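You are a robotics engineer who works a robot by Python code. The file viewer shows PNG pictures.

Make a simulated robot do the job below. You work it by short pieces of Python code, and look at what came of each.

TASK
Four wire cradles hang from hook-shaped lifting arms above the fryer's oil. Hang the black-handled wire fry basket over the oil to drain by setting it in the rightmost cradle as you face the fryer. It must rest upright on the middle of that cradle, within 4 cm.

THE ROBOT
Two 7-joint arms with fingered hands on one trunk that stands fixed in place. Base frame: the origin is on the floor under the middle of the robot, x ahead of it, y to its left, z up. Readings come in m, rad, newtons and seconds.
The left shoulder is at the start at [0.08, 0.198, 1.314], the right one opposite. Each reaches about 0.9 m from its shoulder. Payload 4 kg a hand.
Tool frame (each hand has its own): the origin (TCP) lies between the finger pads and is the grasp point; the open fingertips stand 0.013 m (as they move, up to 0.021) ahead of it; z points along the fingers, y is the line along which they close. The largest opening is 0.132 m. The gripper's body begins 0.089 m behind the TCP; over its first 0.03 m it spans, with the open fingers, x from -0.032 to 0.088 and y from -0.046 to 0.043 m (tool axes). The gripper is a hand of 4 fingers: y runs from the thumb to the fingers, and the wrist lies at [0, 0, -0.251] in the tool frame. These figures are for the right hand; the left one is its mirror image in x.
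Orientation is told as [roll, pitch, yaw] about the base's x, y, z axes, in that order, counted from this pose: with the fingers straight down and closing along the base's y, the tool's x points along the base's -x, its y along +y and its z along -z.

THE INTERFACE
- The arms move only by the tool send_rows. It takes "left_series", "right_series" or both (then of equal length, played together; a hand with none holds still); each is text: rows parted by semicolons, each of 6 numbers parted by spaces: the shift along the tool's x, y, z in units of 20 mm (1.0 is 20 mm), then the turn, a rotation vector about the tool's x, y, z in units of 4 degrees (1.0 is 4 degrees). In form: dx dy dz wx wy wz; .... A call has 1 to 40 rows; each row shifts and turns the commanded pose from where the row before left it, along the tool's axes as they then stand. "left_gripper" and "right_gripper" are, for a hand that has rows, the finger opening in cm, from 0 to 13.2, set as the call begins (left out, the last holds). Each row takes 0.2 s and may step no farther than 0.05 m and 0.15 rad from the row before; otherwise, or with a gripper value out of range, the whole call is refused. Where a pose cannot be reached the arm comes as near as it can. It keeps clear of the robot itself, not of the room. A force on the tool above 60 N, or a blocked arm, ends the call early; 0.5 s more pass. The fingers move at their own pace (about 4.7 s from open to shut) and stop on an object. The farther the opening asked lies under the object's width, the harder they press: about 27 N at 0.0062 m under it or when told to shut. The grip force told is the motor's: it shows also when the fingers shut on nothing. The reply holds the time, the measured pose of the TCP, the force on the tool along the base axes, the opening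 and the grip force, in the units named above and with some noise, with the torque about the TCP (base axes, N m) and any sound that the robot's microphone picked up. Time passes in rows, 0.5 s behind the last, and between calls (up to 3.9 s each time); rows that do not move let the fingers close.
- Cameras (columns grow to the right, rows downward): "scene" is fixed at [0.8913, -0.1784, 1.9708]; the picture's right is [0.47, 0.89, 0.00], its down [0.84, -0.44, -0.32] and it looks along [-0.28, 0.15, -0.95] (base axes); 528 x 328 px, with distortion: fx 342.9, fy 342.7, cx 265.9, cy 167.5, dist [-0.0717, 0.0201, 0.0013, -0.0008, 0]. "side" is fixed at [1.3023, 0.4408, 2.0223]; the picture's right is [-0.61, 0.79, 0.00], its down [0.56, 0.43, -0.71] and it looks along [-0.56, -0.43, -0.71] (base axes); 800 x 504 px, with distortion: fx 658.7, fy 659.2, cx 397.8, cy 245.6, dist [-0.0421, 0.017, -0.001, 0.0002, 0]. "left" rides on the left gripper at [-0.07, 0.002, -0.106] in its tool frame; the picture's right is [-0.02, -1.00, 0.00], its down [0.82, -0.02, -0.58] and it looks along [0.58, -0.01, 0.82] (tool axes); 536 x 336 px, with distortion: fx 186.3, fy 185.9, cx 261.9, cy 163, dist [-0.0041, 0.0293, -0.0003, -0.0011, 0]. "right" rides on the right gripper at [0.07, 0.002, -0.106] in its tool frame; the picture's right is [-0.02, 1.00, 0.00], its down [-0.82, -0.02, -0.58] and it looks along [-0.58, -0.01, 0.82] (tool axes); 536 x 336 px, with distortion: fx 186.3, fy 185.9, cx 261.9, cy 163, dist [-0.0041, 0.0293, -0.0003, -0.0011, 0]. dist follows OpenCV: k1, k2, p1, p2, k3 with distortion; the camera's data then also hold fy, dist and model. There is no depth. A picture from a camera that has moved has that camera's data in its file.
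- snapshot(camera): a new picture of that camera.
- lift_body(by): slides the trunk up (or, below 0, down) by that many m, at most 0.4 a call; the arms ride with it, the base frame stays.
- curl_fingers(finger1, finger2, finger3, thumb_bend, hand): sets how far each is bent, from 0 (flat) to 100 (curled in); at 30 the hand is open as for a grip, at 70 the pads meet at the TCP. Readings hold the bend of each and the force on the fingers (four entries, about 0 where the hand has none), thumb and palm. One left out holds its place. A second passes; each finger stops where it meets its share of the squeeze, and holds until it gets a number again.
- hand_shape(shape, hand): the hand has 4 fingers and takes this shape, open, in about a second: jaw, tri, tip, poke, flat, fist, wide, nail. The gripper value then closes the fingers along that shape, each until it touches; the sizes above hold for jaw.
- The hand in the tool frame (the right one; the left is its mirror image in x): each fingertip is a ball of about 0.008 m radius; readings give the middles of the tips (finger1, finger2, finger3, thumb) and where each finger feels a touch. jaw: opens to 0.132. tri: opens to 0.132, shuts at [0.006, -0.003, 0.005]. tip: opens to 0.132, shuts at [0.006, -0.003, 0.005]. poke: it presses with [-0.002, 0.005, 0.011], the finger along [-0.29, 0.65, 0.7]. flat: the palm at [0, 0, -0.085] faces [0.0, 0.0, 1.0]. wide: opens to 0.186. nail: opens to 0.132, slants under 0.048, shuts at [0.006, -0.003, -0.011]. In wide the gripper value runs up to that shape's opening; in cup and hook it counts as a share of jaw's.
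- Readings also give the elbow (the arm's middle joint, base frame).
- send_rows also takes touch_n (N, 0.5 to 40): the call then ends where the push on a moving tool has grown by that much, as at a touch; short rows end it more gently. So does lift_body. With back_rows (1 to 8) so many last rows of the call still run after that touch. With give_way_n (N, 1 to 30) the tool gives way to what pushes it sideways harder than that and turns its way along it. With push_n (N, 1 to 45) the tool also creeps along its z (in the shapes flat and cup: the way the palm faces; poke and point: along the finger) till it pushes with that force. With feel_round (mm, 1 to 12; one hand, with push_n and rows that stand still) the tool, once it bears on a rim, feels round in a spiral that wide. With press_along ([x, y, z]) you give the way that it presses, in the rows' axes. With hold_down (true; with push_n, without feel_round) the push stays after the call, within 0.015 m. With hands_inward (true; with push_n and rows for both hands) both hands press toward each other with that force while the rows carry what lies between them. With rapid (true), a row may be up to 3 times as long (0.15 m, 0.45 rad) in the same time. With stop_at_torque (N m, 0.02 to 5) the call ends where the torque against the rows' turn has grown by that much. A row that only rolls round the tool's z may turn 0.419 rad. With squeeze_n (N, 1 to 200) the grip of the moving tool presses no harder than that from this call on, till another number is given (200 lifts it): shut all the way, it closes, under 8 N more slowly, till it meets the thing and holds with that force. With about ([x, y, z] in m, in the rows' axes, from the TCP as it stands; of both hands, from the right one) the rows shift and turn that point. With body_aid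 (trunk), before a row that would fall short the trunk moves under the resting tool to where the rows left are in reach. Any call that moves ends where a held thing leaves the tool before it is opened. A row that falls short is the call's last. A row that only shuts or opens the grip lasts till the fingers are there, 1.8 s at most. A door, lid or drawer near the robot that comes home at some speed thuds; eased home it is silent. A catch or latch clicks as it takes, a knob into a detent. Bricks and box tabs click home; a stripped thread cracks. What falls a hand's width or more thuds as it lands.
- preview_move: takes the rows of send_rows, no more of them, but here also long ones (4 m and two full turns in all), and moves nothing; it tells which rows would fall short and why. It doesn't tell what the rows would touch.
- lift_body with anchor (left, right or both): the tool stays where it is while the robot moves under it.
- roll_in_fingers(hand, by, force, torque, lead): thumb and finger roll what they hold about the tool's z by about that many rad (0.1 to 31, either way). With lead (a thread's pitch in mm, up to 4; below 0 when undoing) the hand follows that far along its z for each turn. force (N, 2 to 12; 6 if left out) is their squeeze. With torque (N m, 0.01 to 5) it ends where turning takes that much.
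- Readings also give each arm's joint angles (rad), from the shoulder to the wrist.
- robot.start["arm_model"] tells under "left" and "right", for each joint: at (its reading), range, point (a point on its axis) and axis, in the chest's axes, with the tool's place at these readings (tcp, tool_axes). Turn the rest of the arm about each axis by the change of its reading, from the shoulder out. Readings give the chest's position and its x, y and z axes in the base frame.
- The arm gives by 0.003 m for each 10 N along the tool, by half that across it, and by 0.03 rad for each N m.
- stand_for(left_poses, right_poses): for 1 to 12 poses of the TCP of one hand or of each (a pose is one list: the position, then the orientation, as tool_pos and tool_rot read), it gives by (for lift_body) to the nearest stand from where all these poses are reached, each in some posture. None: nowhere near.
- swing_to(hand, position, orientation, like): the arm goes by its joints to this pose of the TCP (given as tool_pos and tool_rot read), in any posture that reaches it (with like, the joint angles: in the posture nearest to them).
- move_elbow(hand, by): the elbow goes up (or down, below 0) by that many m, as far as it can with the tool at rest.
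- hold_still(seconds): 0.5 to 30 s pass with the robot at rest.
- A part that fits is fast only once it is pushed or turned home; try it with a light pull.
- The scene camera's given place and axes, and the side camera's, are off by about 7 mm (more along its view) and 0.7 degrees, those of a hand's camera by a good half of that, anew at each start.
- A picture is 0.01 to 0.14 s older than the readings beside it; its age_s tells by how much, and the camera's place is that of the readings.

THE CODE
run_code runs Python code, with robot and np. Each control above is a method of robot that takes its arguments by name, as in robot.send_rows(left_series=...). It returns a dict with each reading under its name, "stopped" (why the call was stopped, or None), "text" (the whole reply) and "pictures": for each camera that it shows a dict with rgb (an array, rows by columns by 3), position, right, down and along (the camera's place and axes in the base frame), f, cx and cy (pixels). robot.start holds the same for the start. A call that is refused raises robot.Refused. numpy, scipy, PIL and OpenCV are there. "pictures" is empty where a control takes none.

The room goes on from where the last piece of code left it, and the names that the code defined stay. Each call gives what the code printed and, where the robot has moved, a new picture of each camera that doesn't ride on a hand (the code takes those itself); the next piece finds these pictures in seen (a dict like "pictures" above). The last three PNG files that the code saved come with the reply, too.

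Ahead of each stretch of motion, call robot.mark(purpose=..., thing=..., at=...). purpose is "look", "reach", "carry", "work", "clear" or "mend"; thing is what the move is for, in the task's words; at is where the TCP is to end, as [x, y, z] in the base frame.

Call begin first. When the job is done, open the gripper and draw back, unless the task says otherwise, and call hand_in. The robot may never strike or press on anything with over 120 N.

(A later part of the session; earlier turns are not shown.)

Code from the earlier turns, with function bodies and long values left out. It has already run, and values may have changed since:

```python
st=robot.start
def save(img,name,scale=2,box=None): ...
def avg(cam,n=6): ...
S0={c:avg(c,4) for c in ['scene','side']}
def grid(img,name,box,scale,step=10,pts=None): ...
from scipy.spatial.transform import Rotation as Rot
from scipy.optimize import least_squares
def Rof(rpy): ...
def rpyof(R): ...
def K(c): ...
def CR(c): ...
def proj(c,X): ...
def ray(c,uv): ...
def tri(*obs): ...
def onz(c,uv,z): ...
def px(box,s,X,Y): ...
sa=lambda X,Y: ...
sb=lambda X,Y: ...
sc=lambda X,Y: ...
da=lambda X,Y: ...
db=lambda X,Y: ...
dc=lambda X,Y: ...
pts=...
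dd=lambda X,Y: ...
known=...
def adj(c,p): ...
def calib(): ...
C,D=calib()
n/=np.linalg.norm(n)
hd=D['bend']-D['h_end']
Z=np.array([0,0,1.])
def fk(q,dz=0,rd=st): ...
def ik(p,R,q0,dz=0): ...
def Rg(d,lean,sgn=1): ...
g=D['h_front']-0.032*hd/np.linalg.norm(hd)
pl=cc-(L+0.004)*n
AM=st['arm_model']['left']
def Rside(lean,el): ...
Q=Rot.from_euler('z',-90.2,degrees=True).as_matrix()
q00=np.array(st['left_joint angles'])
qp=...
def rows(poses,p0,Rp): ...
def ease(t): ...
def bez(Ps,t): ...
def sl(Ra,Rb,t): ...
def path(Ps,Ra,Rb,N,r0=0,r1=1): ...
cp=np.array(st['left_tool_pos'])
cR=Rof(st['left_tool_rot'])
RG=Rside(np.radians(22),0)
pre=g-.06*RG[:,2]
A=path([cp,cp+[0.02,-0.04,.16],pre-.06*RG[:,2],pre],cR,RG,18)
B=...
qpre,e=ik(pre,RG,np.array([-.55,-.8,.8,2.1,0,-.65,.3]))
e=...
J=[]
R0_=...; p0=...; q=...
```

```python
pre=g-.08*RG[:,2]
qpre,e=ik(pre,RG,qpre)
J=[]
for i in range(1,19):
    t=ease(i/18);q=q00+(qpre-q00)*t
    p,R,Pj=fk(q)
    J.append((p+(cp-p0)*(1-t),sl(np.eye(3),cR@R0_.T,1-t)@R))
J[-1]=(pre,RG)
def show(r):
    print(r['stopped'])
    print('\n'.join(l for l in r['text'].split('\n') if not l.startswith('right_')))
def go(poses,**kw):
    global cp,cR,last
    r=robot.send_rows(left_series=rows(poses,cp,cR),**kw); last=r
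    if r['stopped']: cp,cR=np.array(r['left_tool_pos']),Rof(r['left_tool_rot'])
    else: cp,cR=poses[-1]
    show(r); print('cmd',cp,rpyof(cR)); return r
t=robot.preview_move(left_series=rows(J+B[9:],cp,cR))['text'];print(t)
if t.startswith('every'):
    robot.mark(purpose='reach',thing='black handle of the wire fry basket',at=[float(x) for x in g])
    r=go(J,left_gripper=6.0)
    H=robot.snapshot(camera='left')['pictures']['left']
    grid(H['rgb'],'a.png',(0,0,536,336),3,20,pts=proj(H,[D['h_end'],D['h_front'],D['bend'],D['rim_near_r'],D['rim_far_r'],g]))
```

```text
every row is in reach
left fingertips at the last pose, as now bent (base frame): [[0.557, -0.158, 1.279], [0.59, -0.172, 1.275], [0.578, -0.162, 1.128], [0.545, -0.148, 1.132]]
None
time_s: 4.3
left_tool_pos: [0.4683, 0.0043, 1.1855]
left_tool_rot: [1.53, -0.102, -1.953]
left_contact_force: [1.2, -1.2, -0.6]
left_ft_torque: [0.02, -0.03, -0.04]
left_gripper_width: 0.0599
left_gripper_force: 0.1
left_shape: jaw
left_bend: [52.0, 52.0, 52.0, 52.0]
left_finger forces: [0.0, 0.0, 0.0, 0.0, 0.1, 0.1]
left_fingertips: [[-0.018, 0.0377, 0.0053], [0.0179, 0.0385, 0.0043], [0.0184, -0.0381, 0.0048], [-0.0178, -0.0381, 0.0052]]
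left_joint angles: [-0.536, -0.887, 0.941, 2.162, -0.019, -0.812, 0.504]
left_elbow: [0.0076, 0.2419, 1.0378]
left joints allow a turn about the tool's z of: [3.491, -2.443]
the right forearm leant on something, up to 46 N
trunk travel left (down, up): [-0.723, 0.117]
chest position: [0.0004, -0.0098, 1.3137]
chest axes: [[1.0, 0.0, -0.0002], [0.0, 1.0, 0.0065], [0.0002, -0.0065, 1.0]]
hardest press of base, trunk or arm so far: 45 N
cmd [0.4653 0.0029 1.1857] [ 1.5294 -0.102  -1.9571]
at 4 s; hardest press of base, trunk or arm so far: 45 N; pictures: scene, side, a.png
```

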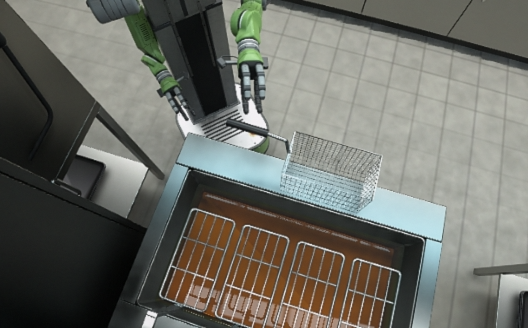

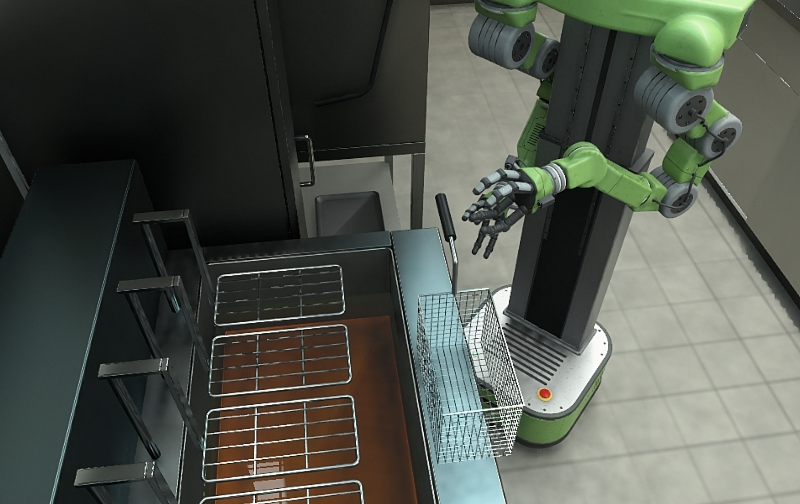

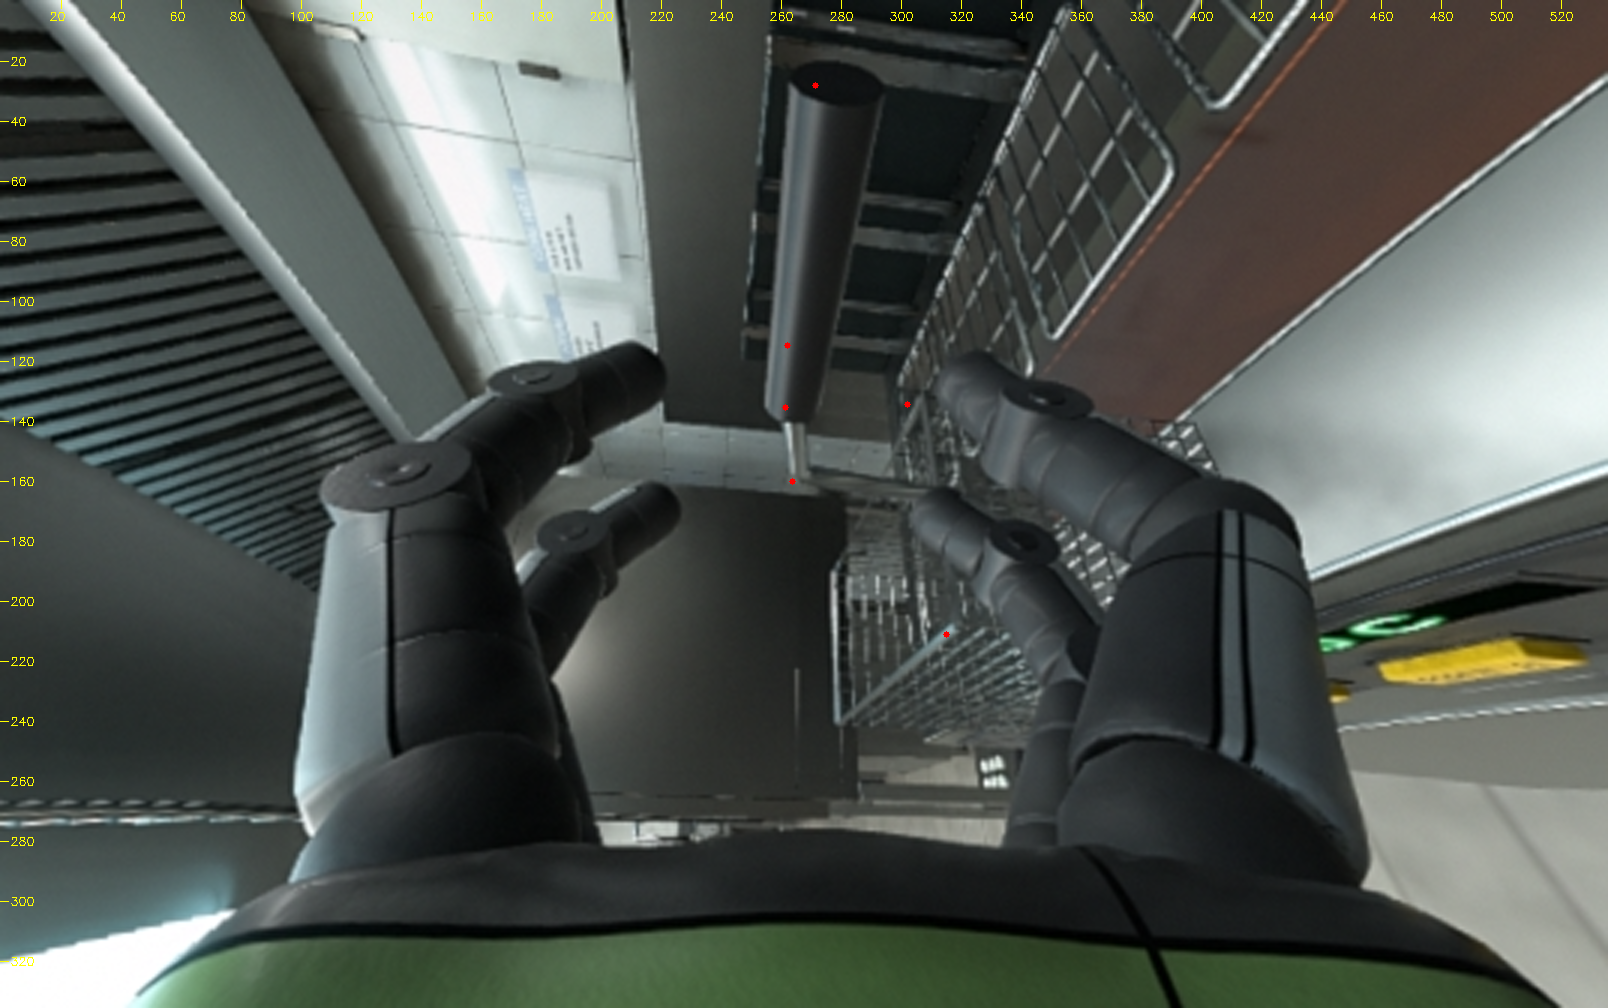

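```python
print(r['text'])
s=robot.snapshot(camera='side');print(s['text'])
S1={c:avg(c,4) for c in ['scene','side']}
grid(S1['side']['rgb'],'a.png',(420,0,760,270),4,20)
grid(S0['side']['rgb'],'b.png',(420,0,760,270),4,20)
grid(S1['scene']['rgb'],'c.png',(80,0,310,160),6,20)
```

```text
time_s: 4.3
left_tool_pos: [0.4683, 0.0043, 1.1855]
left_tool_rot: [1.53, -0.102, -1.953]
left_contact_force: [1.2, -1.2, -0.6]
left_ft_torque: [0.02, -0.03, -0.04]
left_gripper_width: 0.0599
left_gripper_force: 0.1
left_shape: jaw
left_bend: [52.0, 52.0, 52.0, 52.0]
left_finger forces: [0.0, 0.0, 0.0, 0.0, 0.1, 0.1]
left_fingertips: [[-0.018, 0.0377, 0.0053], [0.0179, 0.0385, 0.0043], [0.0184, -0.0381, 0.0048], [-0.0178, -0.0381, 0.0052]]
left_joint angles: [-0.536, -0.887, 0.941, 2.162, -0.019, -0.812, 0.504]
left_elbow: [0.0076, 0.2419, 1.0378]
right_tool_pos: [0.1706, -0.162, 0.7896]
right_tool_rot: [1.331, 0.156, -1.517]
right_contact_force: [0.0, 0.8, -0.1]
right_ft_torque: [-0.02, -0.01, 0.0]
right_gripper_width: 0.1319
right_gripper_force: 0.1
right_shape: jaw
right_bend: [30.0, 30.0, 30.0, 30.0]
right_finger forces: [0.0, 0.1, 0.1, 0.0, 0.1, 0.1]
right_fingertips: [[0.0179, 0.0739, 0.0046], [-0.0189, 0.0736, 0.0052], [-0.0179, -0.0743, 0.0045], [0.0179, -0.0736, 0.0047]]
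right_joint angles: [0.119, -0.984, -0.23, 1.773, -0.532, 0.922, 0.068]
right_elbow: [-0.2023, -0.1657, 1.1287]
left joints allow a turn about the tool's z of: [3.491, -2.443]
the right forearm leant on something, up to 46 N
trunk travel left (down, up): [-0.723, 0.117]
chest position: [0.0004, -0.0098, 1.3137]
chest axes: [[1.0, 0.0, -0.0002], [0.0, 1.0, 0.0065], [0.0002, -0.0065, 1.0]]
hardest press of base, trunk or arm so far: 45 N
taken
at 4 s; hardest press of base, trunk or arm so far: 45 N; pictures: a.png, b.png, c.png
```

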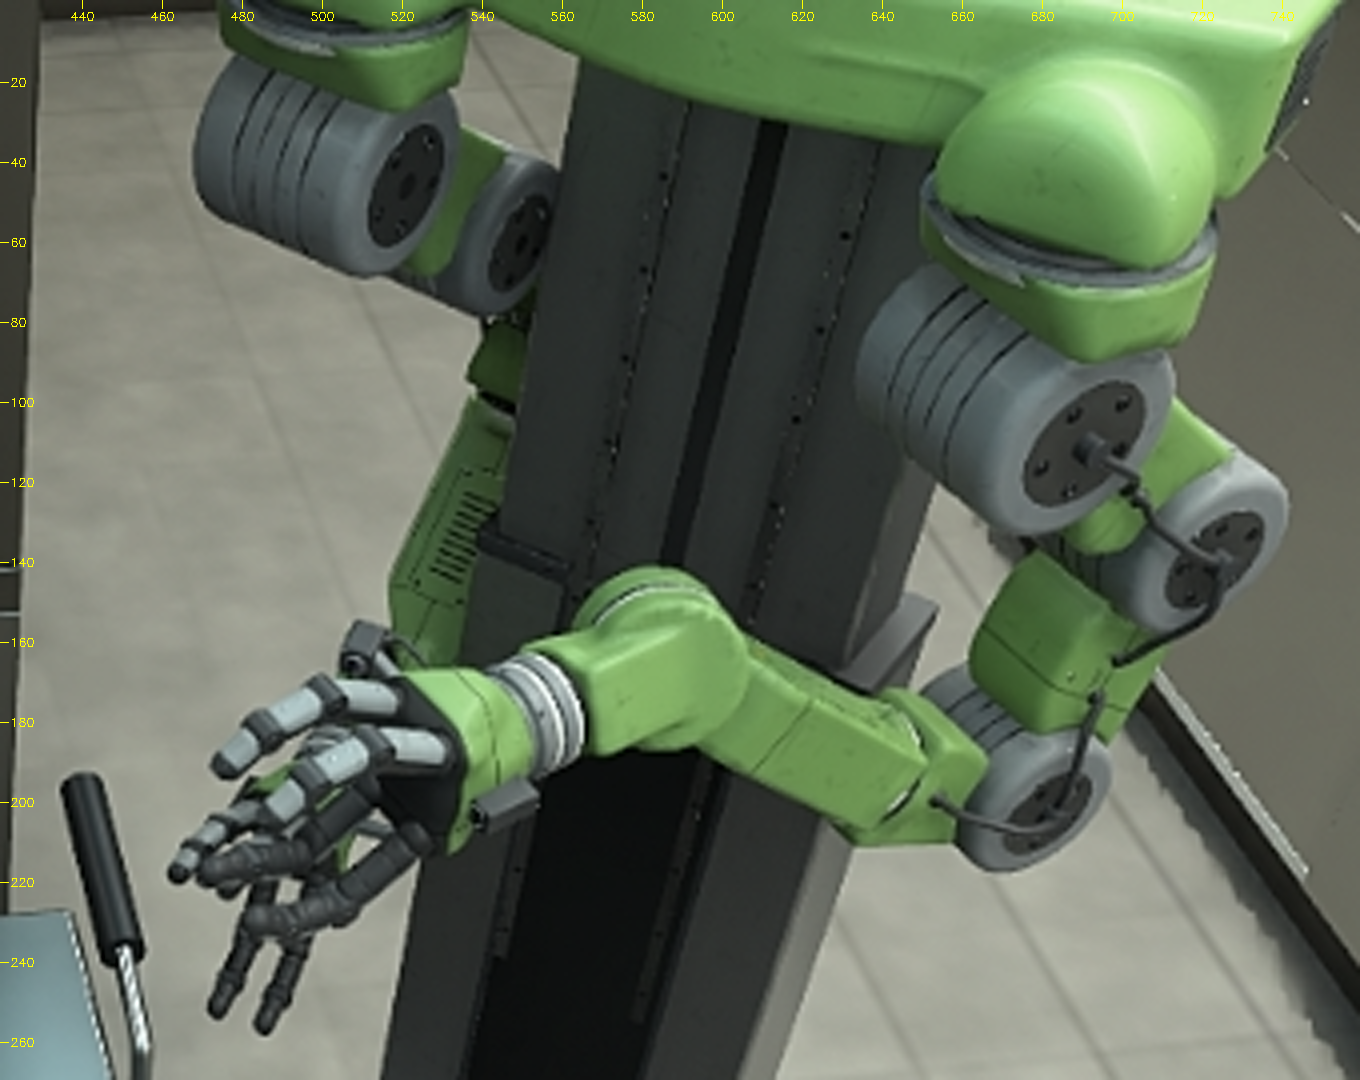

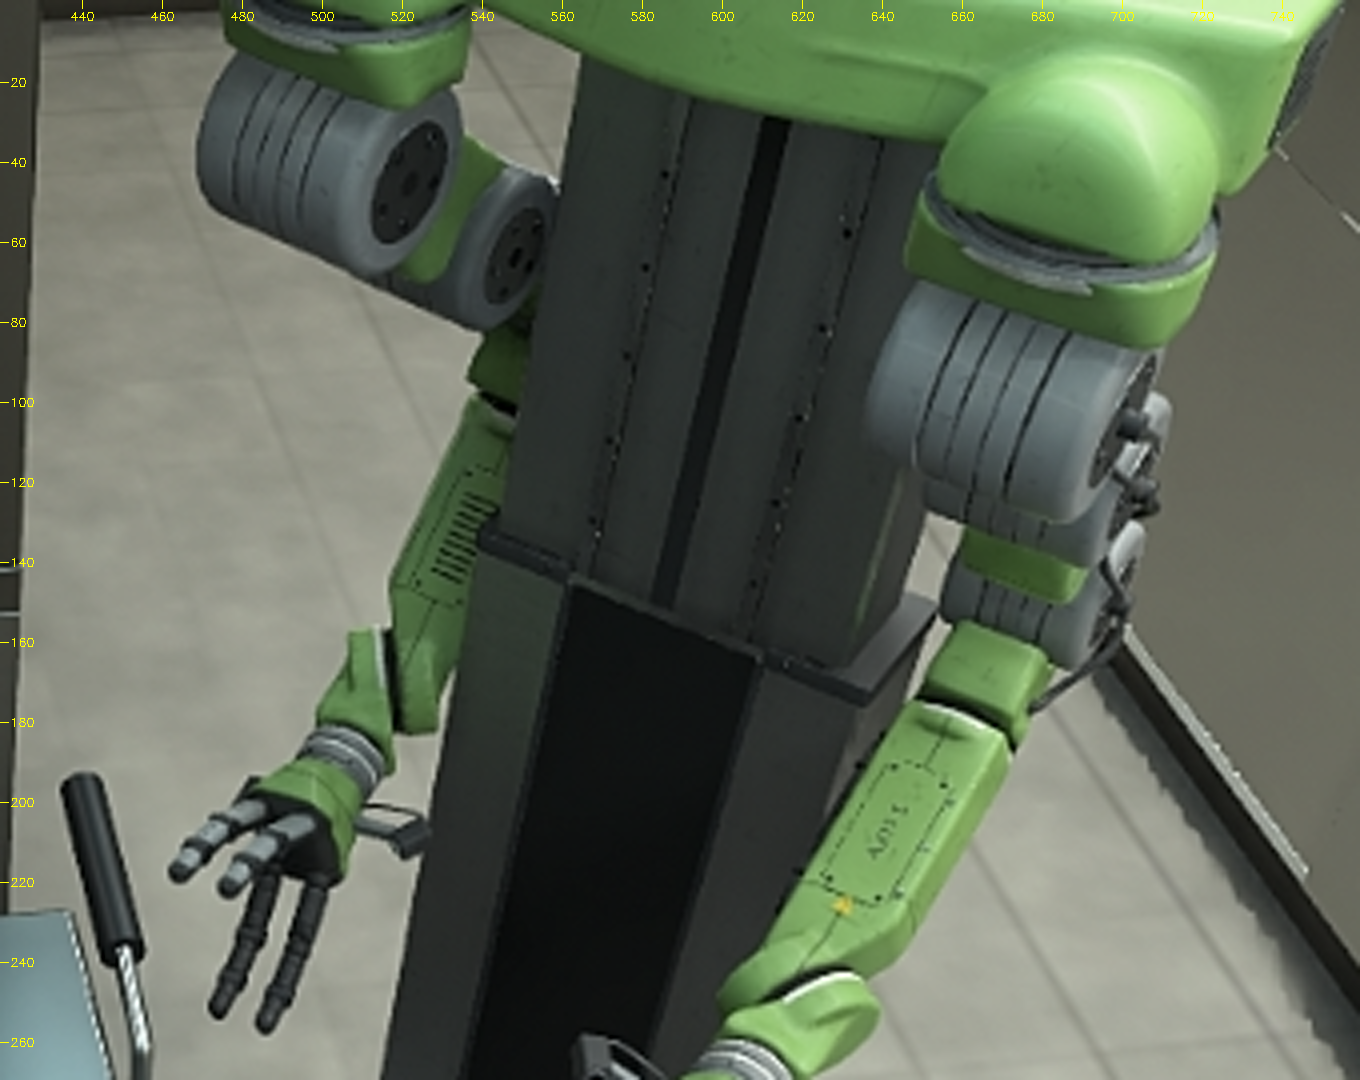

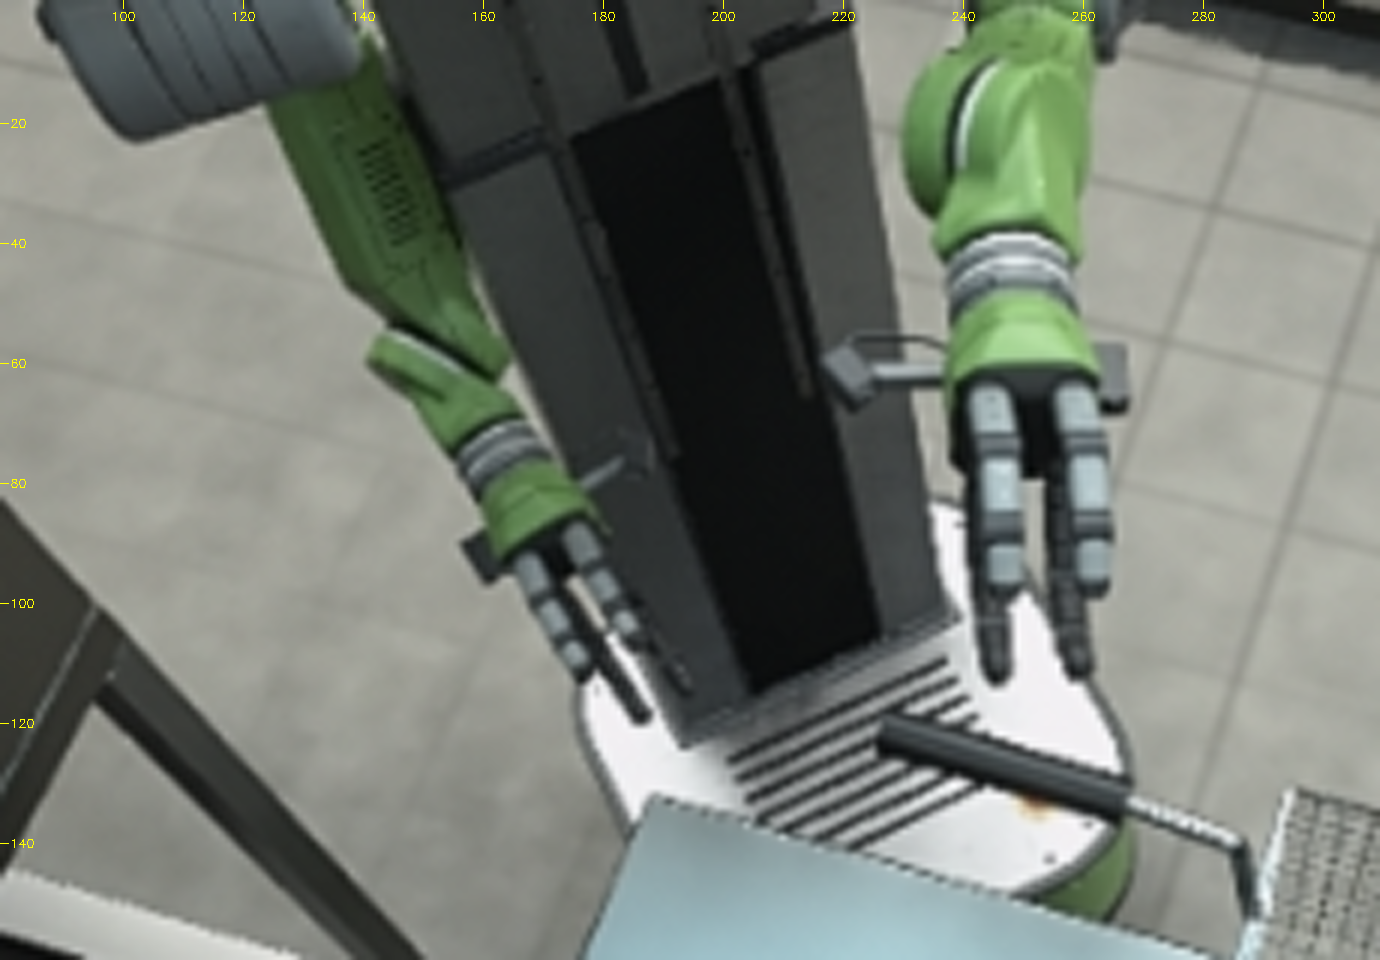

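```python
Tl=np.array(r['left_tool_pos'])+np.array(r['left_fingertips'])@Rof(r['left_tool_rot']).T
hh=lambda X,Y:px((0,0),3,X,Y)
hobs_t=[hh(637,372),hh(657,506),hh(935,513),hh(966,382)]
print(proj(H,Tl)-hobs_t)
so=[px((80,0),6,*a) for a in [(1005,583),(1097,583),(1078,664),(998,668)]]
do=[px((420,0),4,*a) for a in [(226,764),(275,811),(257,917),(213,869)]]
print(proj(C['scene'],Tl)-so,proj(C['side'],Tl)-do)
for X,a,b in zip(Tl,so,do): known+=[('scene',X,a),('side',X,b)]
hobs={'h_end':hh(836,85),'h_front':hh(792,408),'bend':hh(799,478),'rim_near_r':hh(952,627),'rim_near_l':hh(838,722),'rim_far_l':hh(833,570)}
names=list(pts)
def res(x):
    Cc={'scene':adj(S0['scene'],x[:6]),'side':adj(S0['side'],x[6:12])};Hc=adj(H,x[12:18])
    X=x[18:].reshape(-1,3); Dd=dict(zip(names,X))
    rr=[x[0:3]/.006,x[3:6]/.009,x[6:9]/.006,x[9:12]/.009,x[12:15]/.003,x[15:18]/.005]
    for c,Y,uv in known: rr.append((proj(Cc[c],Y)[0]-uv)/.5)
    rr.append(((proj(Cc['scene'],X)-np.array([pts[k][0] for k in names]))/.6).ravel())
    rr.append(((proj(Cc['side'],X)-np.array([pts[k][1] for k in names]))/.6).ravel())
    rr.append(((proj(Hc,Tl)-hobs_t)/1.).ravel())
    for k,uv in hobs.items(): rr.append((proj(Hc,Dd[k])[0]-uv)/1.)
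    for gg in (['rim_near_r','rim_far_r','rim_near_l','rim_far_l'],['cr1','cr2','cr3','cr4'],['ledge_c','ledge_c2','bot_far_l']):
        z=np.array([Dd[k][2] for k in gg]); rr.append((z-z.mean())/.002)
    return np.concatenate(rr)
s=least_squares(res,np.r_[np.zeros(18),np.array([D[k] for k in names]).ravel()],loss='soft_l1')
print(s.x[:18],s.cost)
C={'scene':adj(S0['scene'],s.x[:6]),'side':adj(S0['side'],s.x[6:12])};Hc=adj(H,s.x[12:18]);D=dict(zip(names,s.x[18:].reshape(-1,3)))
for k in D: print(k,D[k])
Rm=Rof(r['left_tool_rot']);pm=np.array(r['left_tool_pos'])
camT=(Rm.T@(Hc['position']-pm),CR(Hc)@Rm)
print('diam',31.7/186*((D['h_end']-Hc['position'])@Hc['along']))
# finger joints in the tool frame (rear fingers, plane x=-0.018; hinge discs at x=-0.029)
for nm,uv,x in [('tip',hh(637,372),-.018),('dip',hh(533,377),-.028),('pip',hh(397,470),-.029)]:
    o,d=ray(Hc,uv);o=Rm.T@(o-pm);d=Rm.T@d;print(nm,o+d*(x-o[0])/d[0])
```

```text
[[-7.8574  7.4319]
 [-8.5423  6.9877]
 [-0.0896  6.6326]
 [-0.7487  7.0844]]
[[ 0.6126  0.1464]
 [-0.5163 -0.8507]
 [ 0.2473 -0.3472]
 [ 0.3491 -0.3574]] [[ 0.9043  0.437 ]
 [ 0.2295  0.6507]
 [-0.3554  1.3581]
 [-0.1071  1.0505]]
[-0.0039  0.004   0.0037  0.0027  0.0112  0.0037  0.0006  0.0078 -0.0064  0.001   0.003   0.0033 -0.0076  0.0039  0.0029 -0.     -0.0021 -0.0009] 23.08777847788187
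h_end [ 0.4857 -0.0819  1.1841]
h_front [ 0.5619 -0.0024  1.1789]
bend [0.5984 0.0338 1.1682]
rim_near_r [0.5585 0.0874 1.0979]
rim_far_r [ 0.6544 -0.0046  1.1002]
rim_near_l [0.7337 0.2641 1.0983]
rim_far_l [0.8287 0.1713 1.0976]
bot_far_l [0.8277 0.1702 0.9301]
ledge_c [ 0.3319 -0.1833  0.929 ]
ledge_c2 [ 0.4135 -0.2623  0.9284]
cr1 [ 0.645  -0.3366  0.9459]
cr2 [ 0.7422 -0.2389  0.945 ]
cr3 [ 0.709  -0.4001  0.9458]
cr4 [ 0.8055 -0.3016  0.9448]
armtop [ 0.8234 -0.4174  1.1939]
diam 0.0224373656342099
tip [-0.018   0.0379  0.0079]
dip [-0.028   0.0496 -0.0186]
pip [-0.029   0.0549 -0.0514]
at 4 s; hardest press of base, trunk or arm so far: 45 N; pictures: none, as the robot has not moved
```

```python
hd=D['h_front']-D['h_end']; hd[2]=-np.tan(np.radians(4))*np.linalg.norm(hd[:2]); hd/=np.linalg.norm(hd)
hm=(D['h_front']+D['h_end'])/2
g=hm+0.022*hd
bc=np.mean([D[k] for k in D if k.startswith('rim')],0); cc=np.mean([D[k] for k in ['cr1','cr2','cr3','cr4']],0)
pl=cc+Q@(g-bc)-0.006*n; pl[2]=g[2]+.02
print(g,pl,hd)
for lean in [8,10,12,14,16,18]:
  for el in [0]:
    R=Rside(np.radians(lean),np.radians(el))
    B=[(g,R),(g+[0,0,.07],R)]+path([g+[0,0,.07],pl+[0,0,.06]-.1*n,pl+[0,0,.04]],R,Q@R,10)+[(pl,Q@R)]
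    print(lean,el,robot.preview_move(left_series=rows(B,cp,cR))['text'].split('\n')[0])
    q=np.array(r['left_joint angles'])
    for p,Rr in B: q,e=ik(p,Rr,q)
    print('   ',q,e)
rp=np.array(r['right_tool_pos']);rR=Rof(r['right_tool_rot'])
RP=path([rp,rp+[0,-.03,0]],rR,rR,4)
print(robot.preview_move(right_series=rows(RP,rp,rR))['text'])
```

```text
[ 0.539  -0.0263  1.18  ] [ 0.5658 -0.1597  1.2   ] [ 0.6901  0.7203 -0.0698]
8 0 left hand would fall short: row 12, 13 (row 12: the arm is stretched; short by 0.004 m and 0.035 rad; no clear posture reaches the last pose from here; it does with the tool turned by [0.017, -0.017, 0.262] rad about the base axes; with body_aid the robot looks for a place from which the rows are in reach)
    [-0.2344  1.4025 -0.2102  0.3287  2.541  -2.5259 -0.5561] 0.11000395575525135
10 0 left hand would fall short: row 13 (row 13: the arm is stretched; short by 0.04 m and 0.0 rad; the last pose is in reach with the trunk moved by -0.05 m; with body_aid the robot looks for a place from which the rows are in reach)
    [-0.2314  1.4006 -0.2093  0.3285  2.5111 -2.4862 -0.5876] 0.04574511694837599
12 0 every row is in reach
    [-0.228   1.2525 -0.0083  0.3239  2.4965 -2.4439 -0.5682] 0.0004368638210407979
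14 0 every row is in reach
    [-0.2237  1.0916  0.1671  0.3845  2.476  -2.3866 -0.5319] 0.0001058771281827092
16 0 every row is in reach
    [-0.2198  0.9894  0.2671  0.4381  2.4463 -2.3303 -0.5192] 5.726458319254628e-05
18 0 every row is in reach
    [-0.2163  0.9077  0.3416  0.4875  2.4139 -2.276  -0.5137] 3.910034177672438e-05
every row is in reach
right fingertips at the last pose, as now bent (base frame): [[0.192, -0.179, 0.863], [0.194, -0.214, 0.857], [0.158, -0.195, 0.715], [0.156, -0.159, 0.721]]
at 4 s; hardest press of base, trunk or arm so far: 45 N; pictures: scene, side
```

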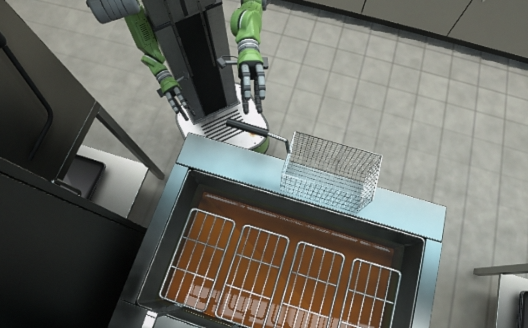

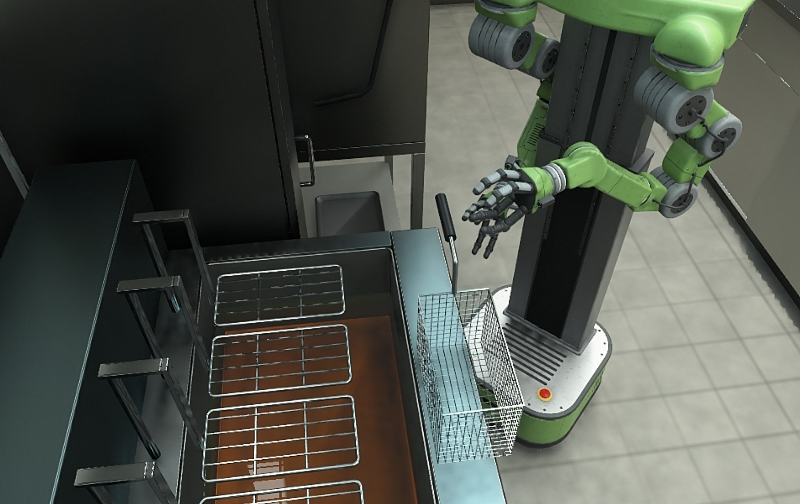

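```python
robot.mark(purpose='mend',thing='right forearm, away from the trunk',at=[float(x) for x in RP[-1][0]])
r1=robot.send_rows(right_series=rows(RP,rp,rR))
print('\n'.join(l for l in r1['text'].split('\n') if not l.startswith('left_')))
cp=(np.array(r1['left_tool_pos'])+np.array(r['left_tool_pos']))/2
RG=Rside(np.radians(14),0)
gt=g-.003*RG[:,2]
robot.mark(purpose='reach',thing='black handle of the wire fry basket',at=[float(x) for x in gt])
r=go(path([cp,gt-.035*RG[:,2],gt],cR,RG,8,0,.8),left_gripper=3.8)
def hcam():
    s=robot.snapshot(camera='left');H=s['pictures']['left'];return H
H=hcam()
grid(H['rgb'],'a.png',(0,0,536,336),3,20)
S1={c:avg(c,3) for c in ['scene','side']}
grid(S1['scene']['rgb'],'b.png',(200,80,320,170),10)
grid(S1['side']['rgb'],'c.png',(410,170,540,300),8)
```

```text
time_s: 5.7
right_tool_pos: [0.1695, -0.187, 0.7898]
right_tool_rot: [1.329, 0.151, -1.517]
right_contact_force: [-0.2, -0.1, 0.4]
right_ft_torque: [0.01, -0.03, -0.04]
right_gripper_width: 0.1319
right_gripper_force: 0.2
right_shape: jaw
right_bend: [30.0, 30.0, 30.0, 30.0]
right_finger forces: [0.1, 0.0, 0.0, 0.1, 0.0, 0.0]
right_fingertips: [[0.0179, 0.0739, 0.0046], [-0.0189, 0.0736, 0.0052], [-0.0179, -0.0743, 0.0045], [0.0179, -0.0736, 0.0047]]
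right_joint angles: [-0.079, -0.983, -0.227, 1.77, -0.257, 0.899, -0.072]
right_elbow: [-0.2044, -0.223, 1.1283]
right joints allow a turn about the tool's z of: [2.967, -2.793]
the right forearm leant on something, up to 8 N
trunk travel left (down, up): [-0.723, 0.117]
chest position: [-0.0001, 0.0001, 1.3132]
chest axes: [[1.0, 0.0, 0.0008], [0.0, 1.0, -0.0003], [-0.0008, 0.0003, 1.0]]
hardest press of base, trunk or arm so far: 45 N
None
time_s: 7.8
left_tool_pos: [0.5353, -0.0232, 1.1801]
left_tool_rot: [1.553, -0.076, -2.093]
left_contact_force: [0.3, -0.2, -0.5]
left_ft_torque: [-0.03, 0.01, 0.07]
left_gripper_width: 0.0382
left_gripper_force: 0.1
left_shape: jaw
left_bend: [59.0, 59.0, 59.0, 58.0]
left_finger forces: [0.0, 0.0, 0.0, 0.0, 0.0, 0.1]
left_fingertips: [[-0.0182, 0.027, 0.0057], [0.0171, 0.0277, 0.0056], [0.0178, -0.0273, 0.0056], [-0.0169, -0.0269, 0.0055]]
left_joint angles: [-0.384, -0.634, 0.97, 1.871, 0.424, -0.775, 0.099]
left_elbow: [0.071, 0.1996, 1.0331]
left joints allow a turn about the tool's z of: [3.142, -3.142]
trunk travel left (down, up): [-0.723, 0.117]
chest position: [-0.0009, 0.0001, 1.3129]
chest axes: [[1.0, 0.0, 0.0004], [0.0, 1.0, 0.0003], [-0.0004, -0.0003, 1.0]]
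hardest press of base, trunk or arm so far: 45 N
cmd [ 0.5364 -0.0248  1.18  ] [ 1.5539 -0.0677 -2.0899]
at 8 s; hardest press of base, trunk or arm so far: 45 N; pictures: scene, side, a.png, b.png, c.png
```

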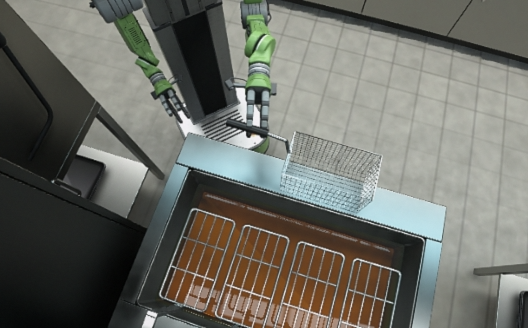

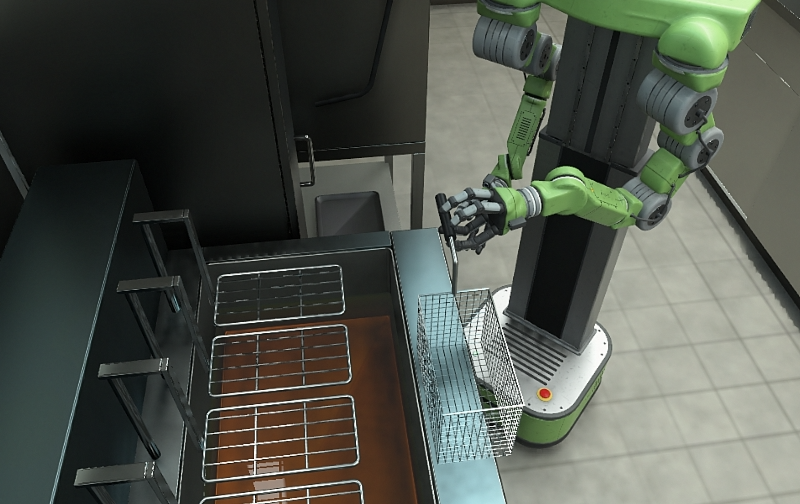

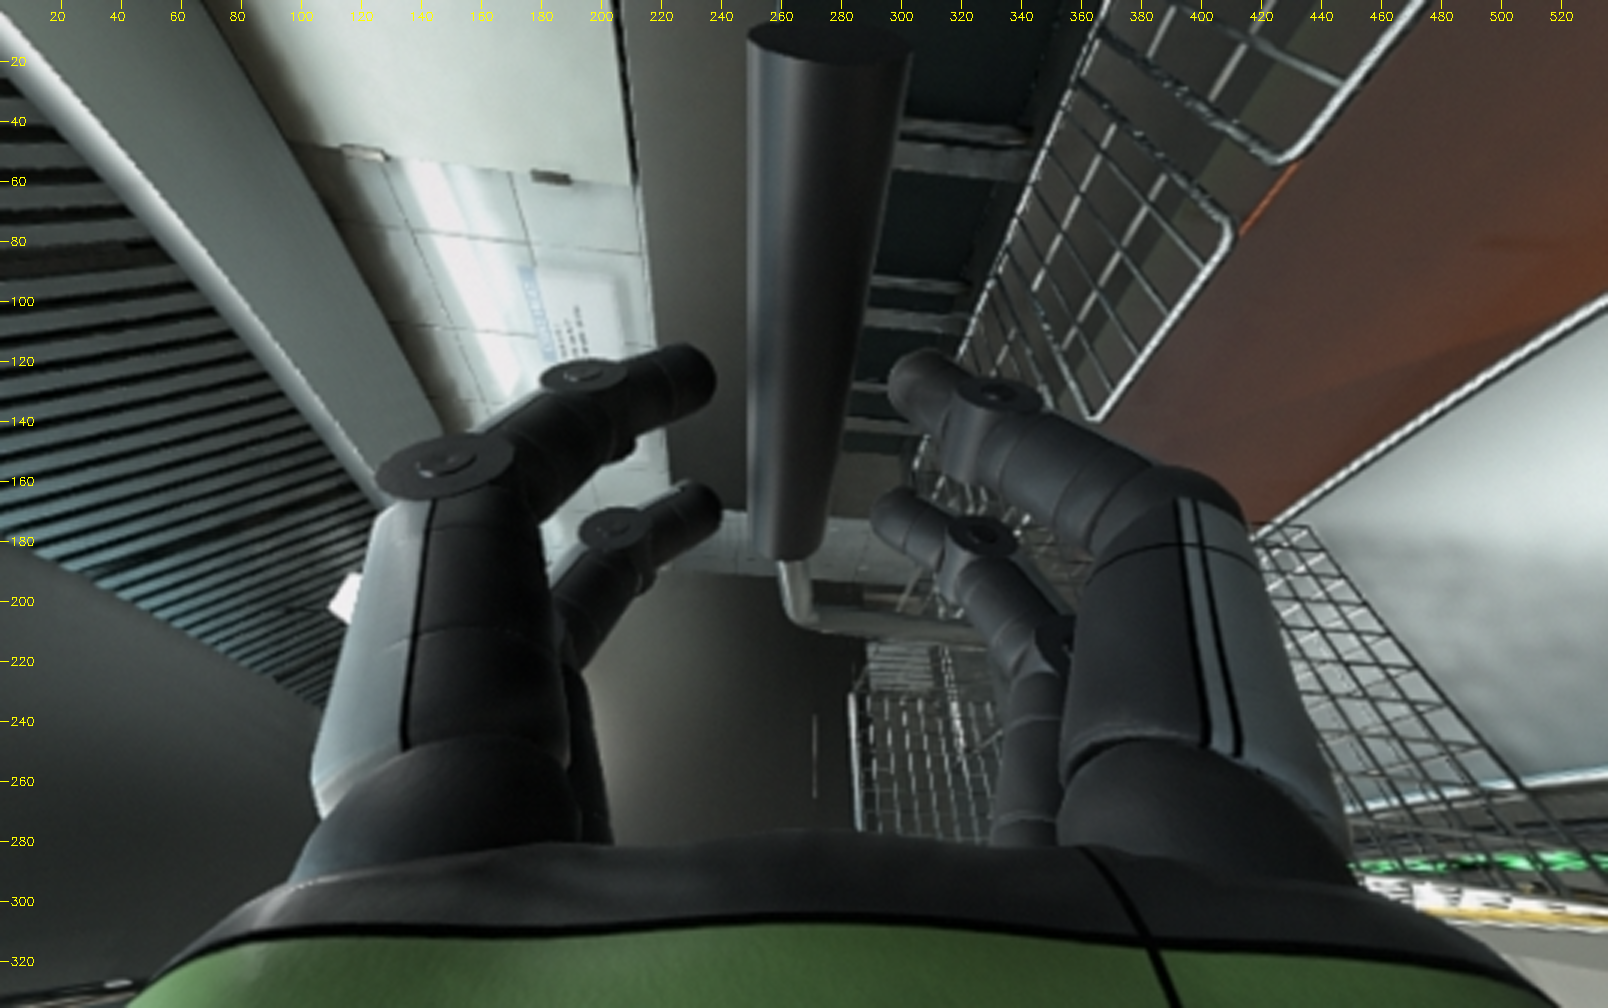

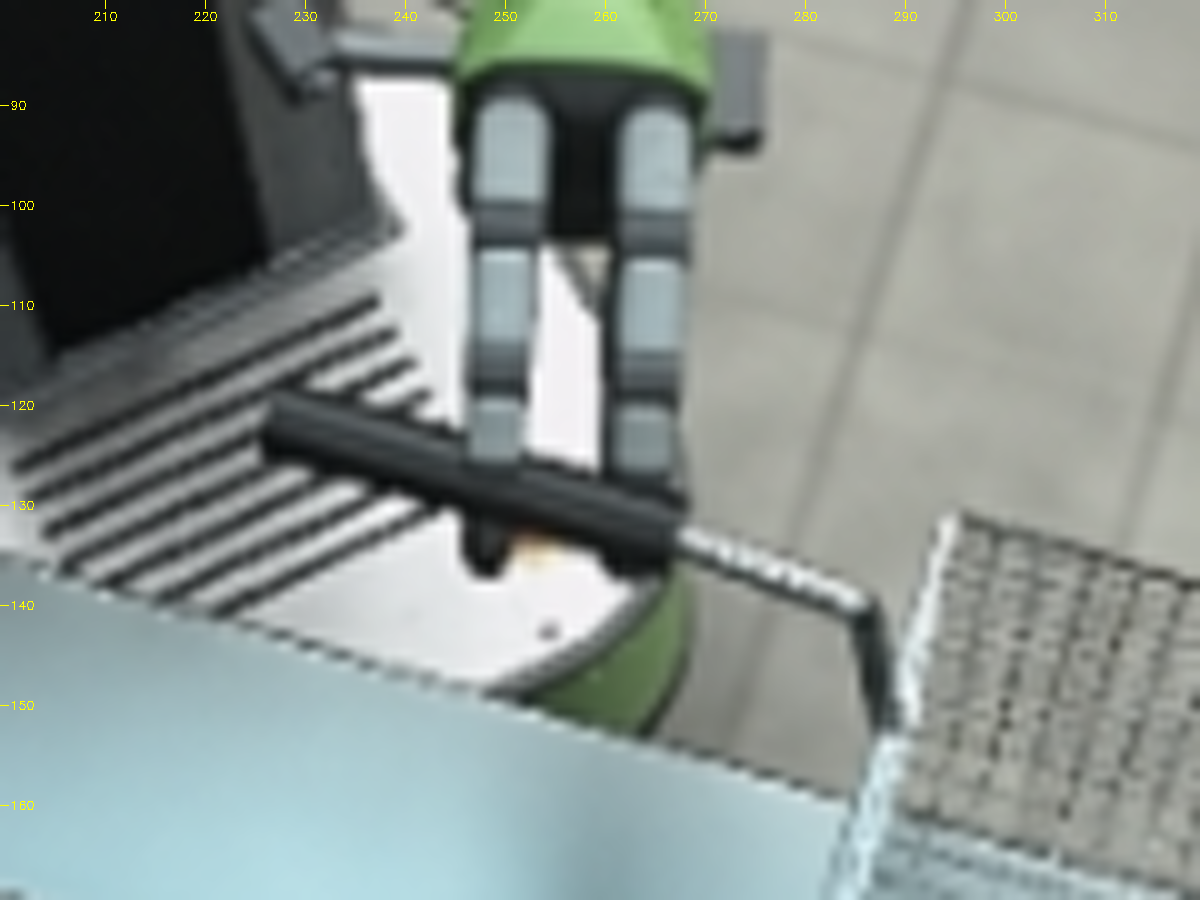

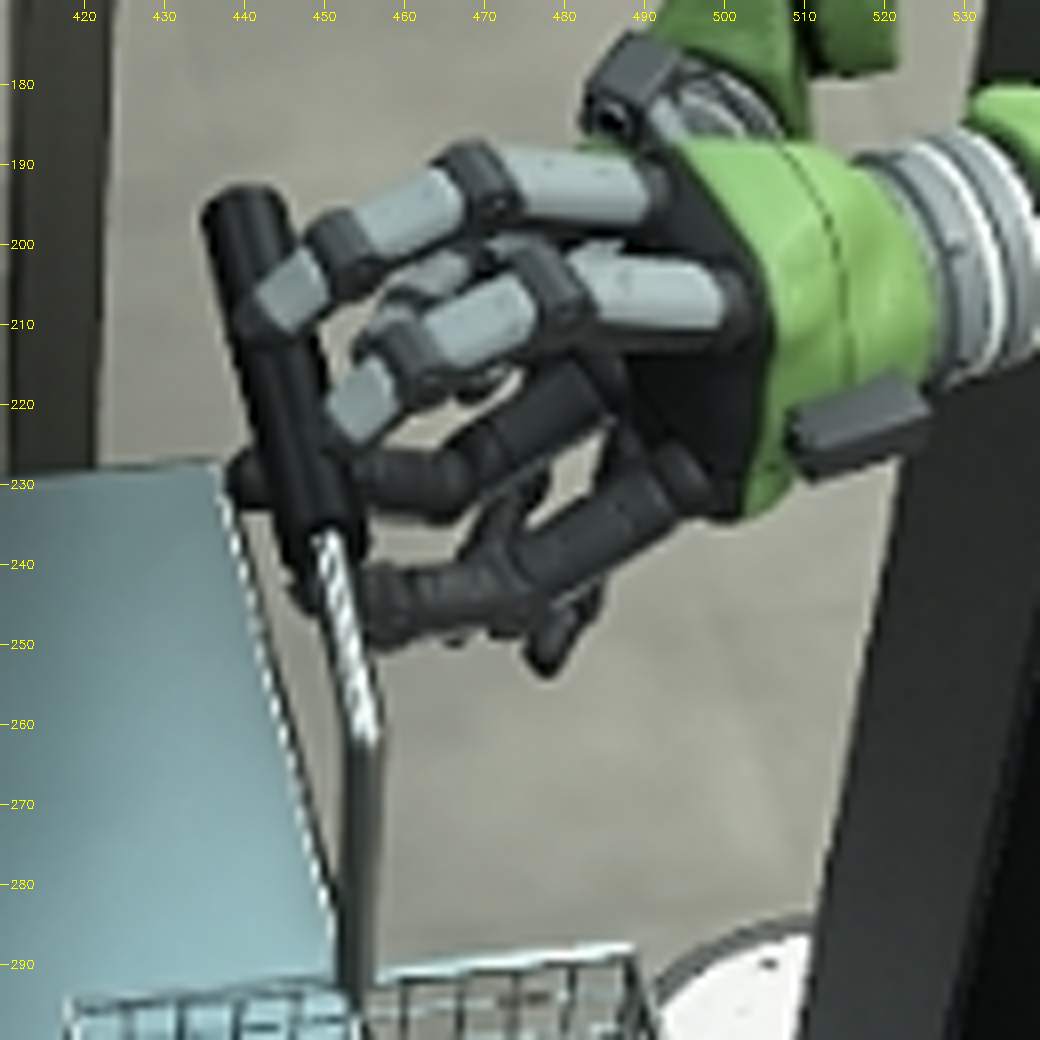

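```python
r=go([(cp,cR)]*4,left_gripper=0)
H=hcam();Hg=H
grid(H['rgb'],'a.png',(0,0,536,336),3,20)
rg=r
```

```text
None
time_s: 10.0
left_tool_pos: [0.5359, -0.0232, 1.1803]
left_tool_rot: [1.556, -0.075, -2.084]
left_contact_force: [0.9, 0.3, 0.4]
left_mean force: [0.25, 0.04, 0.31]
left_ft_torque: [0.05, -0.09, 0.22]
left_gripper_width: 0.0154
left_gripper_force: 26.7
left_shape: jaw
left_bend: [66.0, 66.0, 68.0, 66.0]
left_finger forces: [24.7, 25.0, 22.1, 0.0, 25.5, 0.0]
left_fingertips: [[-0.018, 0.0165, 0.0052], [0.0175, 0.0166, 0.0041], [0.018, -0.0126, 0.0041], [-0.0194, -0.0137, 0.004]]
left_touch: [[-0.0179, 0.0114, 0.0031], [0.0178, 0.0118, 0.006], [0.0179, -0.0086, 0.0062], [-0.0184, -0.01, 0.0027]]
left_joint angles: [-0.386, -0.634, 0.97, 1.871, 0.41, -0.771, 0.106]
left_elbow: [0.071, 0.1996, 1.0331]
left joints allow a turn about the tool's z of: [3.142, -3.142]
trunk travel left (down, up): [-0.723, 0.117]
chest position: [-0.001, 0.0, 1.3129]
chest axes: [[1.0, 0.0, 0.0005], [0.0, 1.0, 0.0003], [-0.0005, -0.0003, 1.0]]
hardest press of base, trunk or arm so far: 45 N
cmd [ 0.5364 -0.0248  1.18  ] [ 1.5539 -0.0677 -2.0899]
at 10 s; hardest press of base, trunk or arm so far: 45 N; pictures: scene, side, a.png
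```

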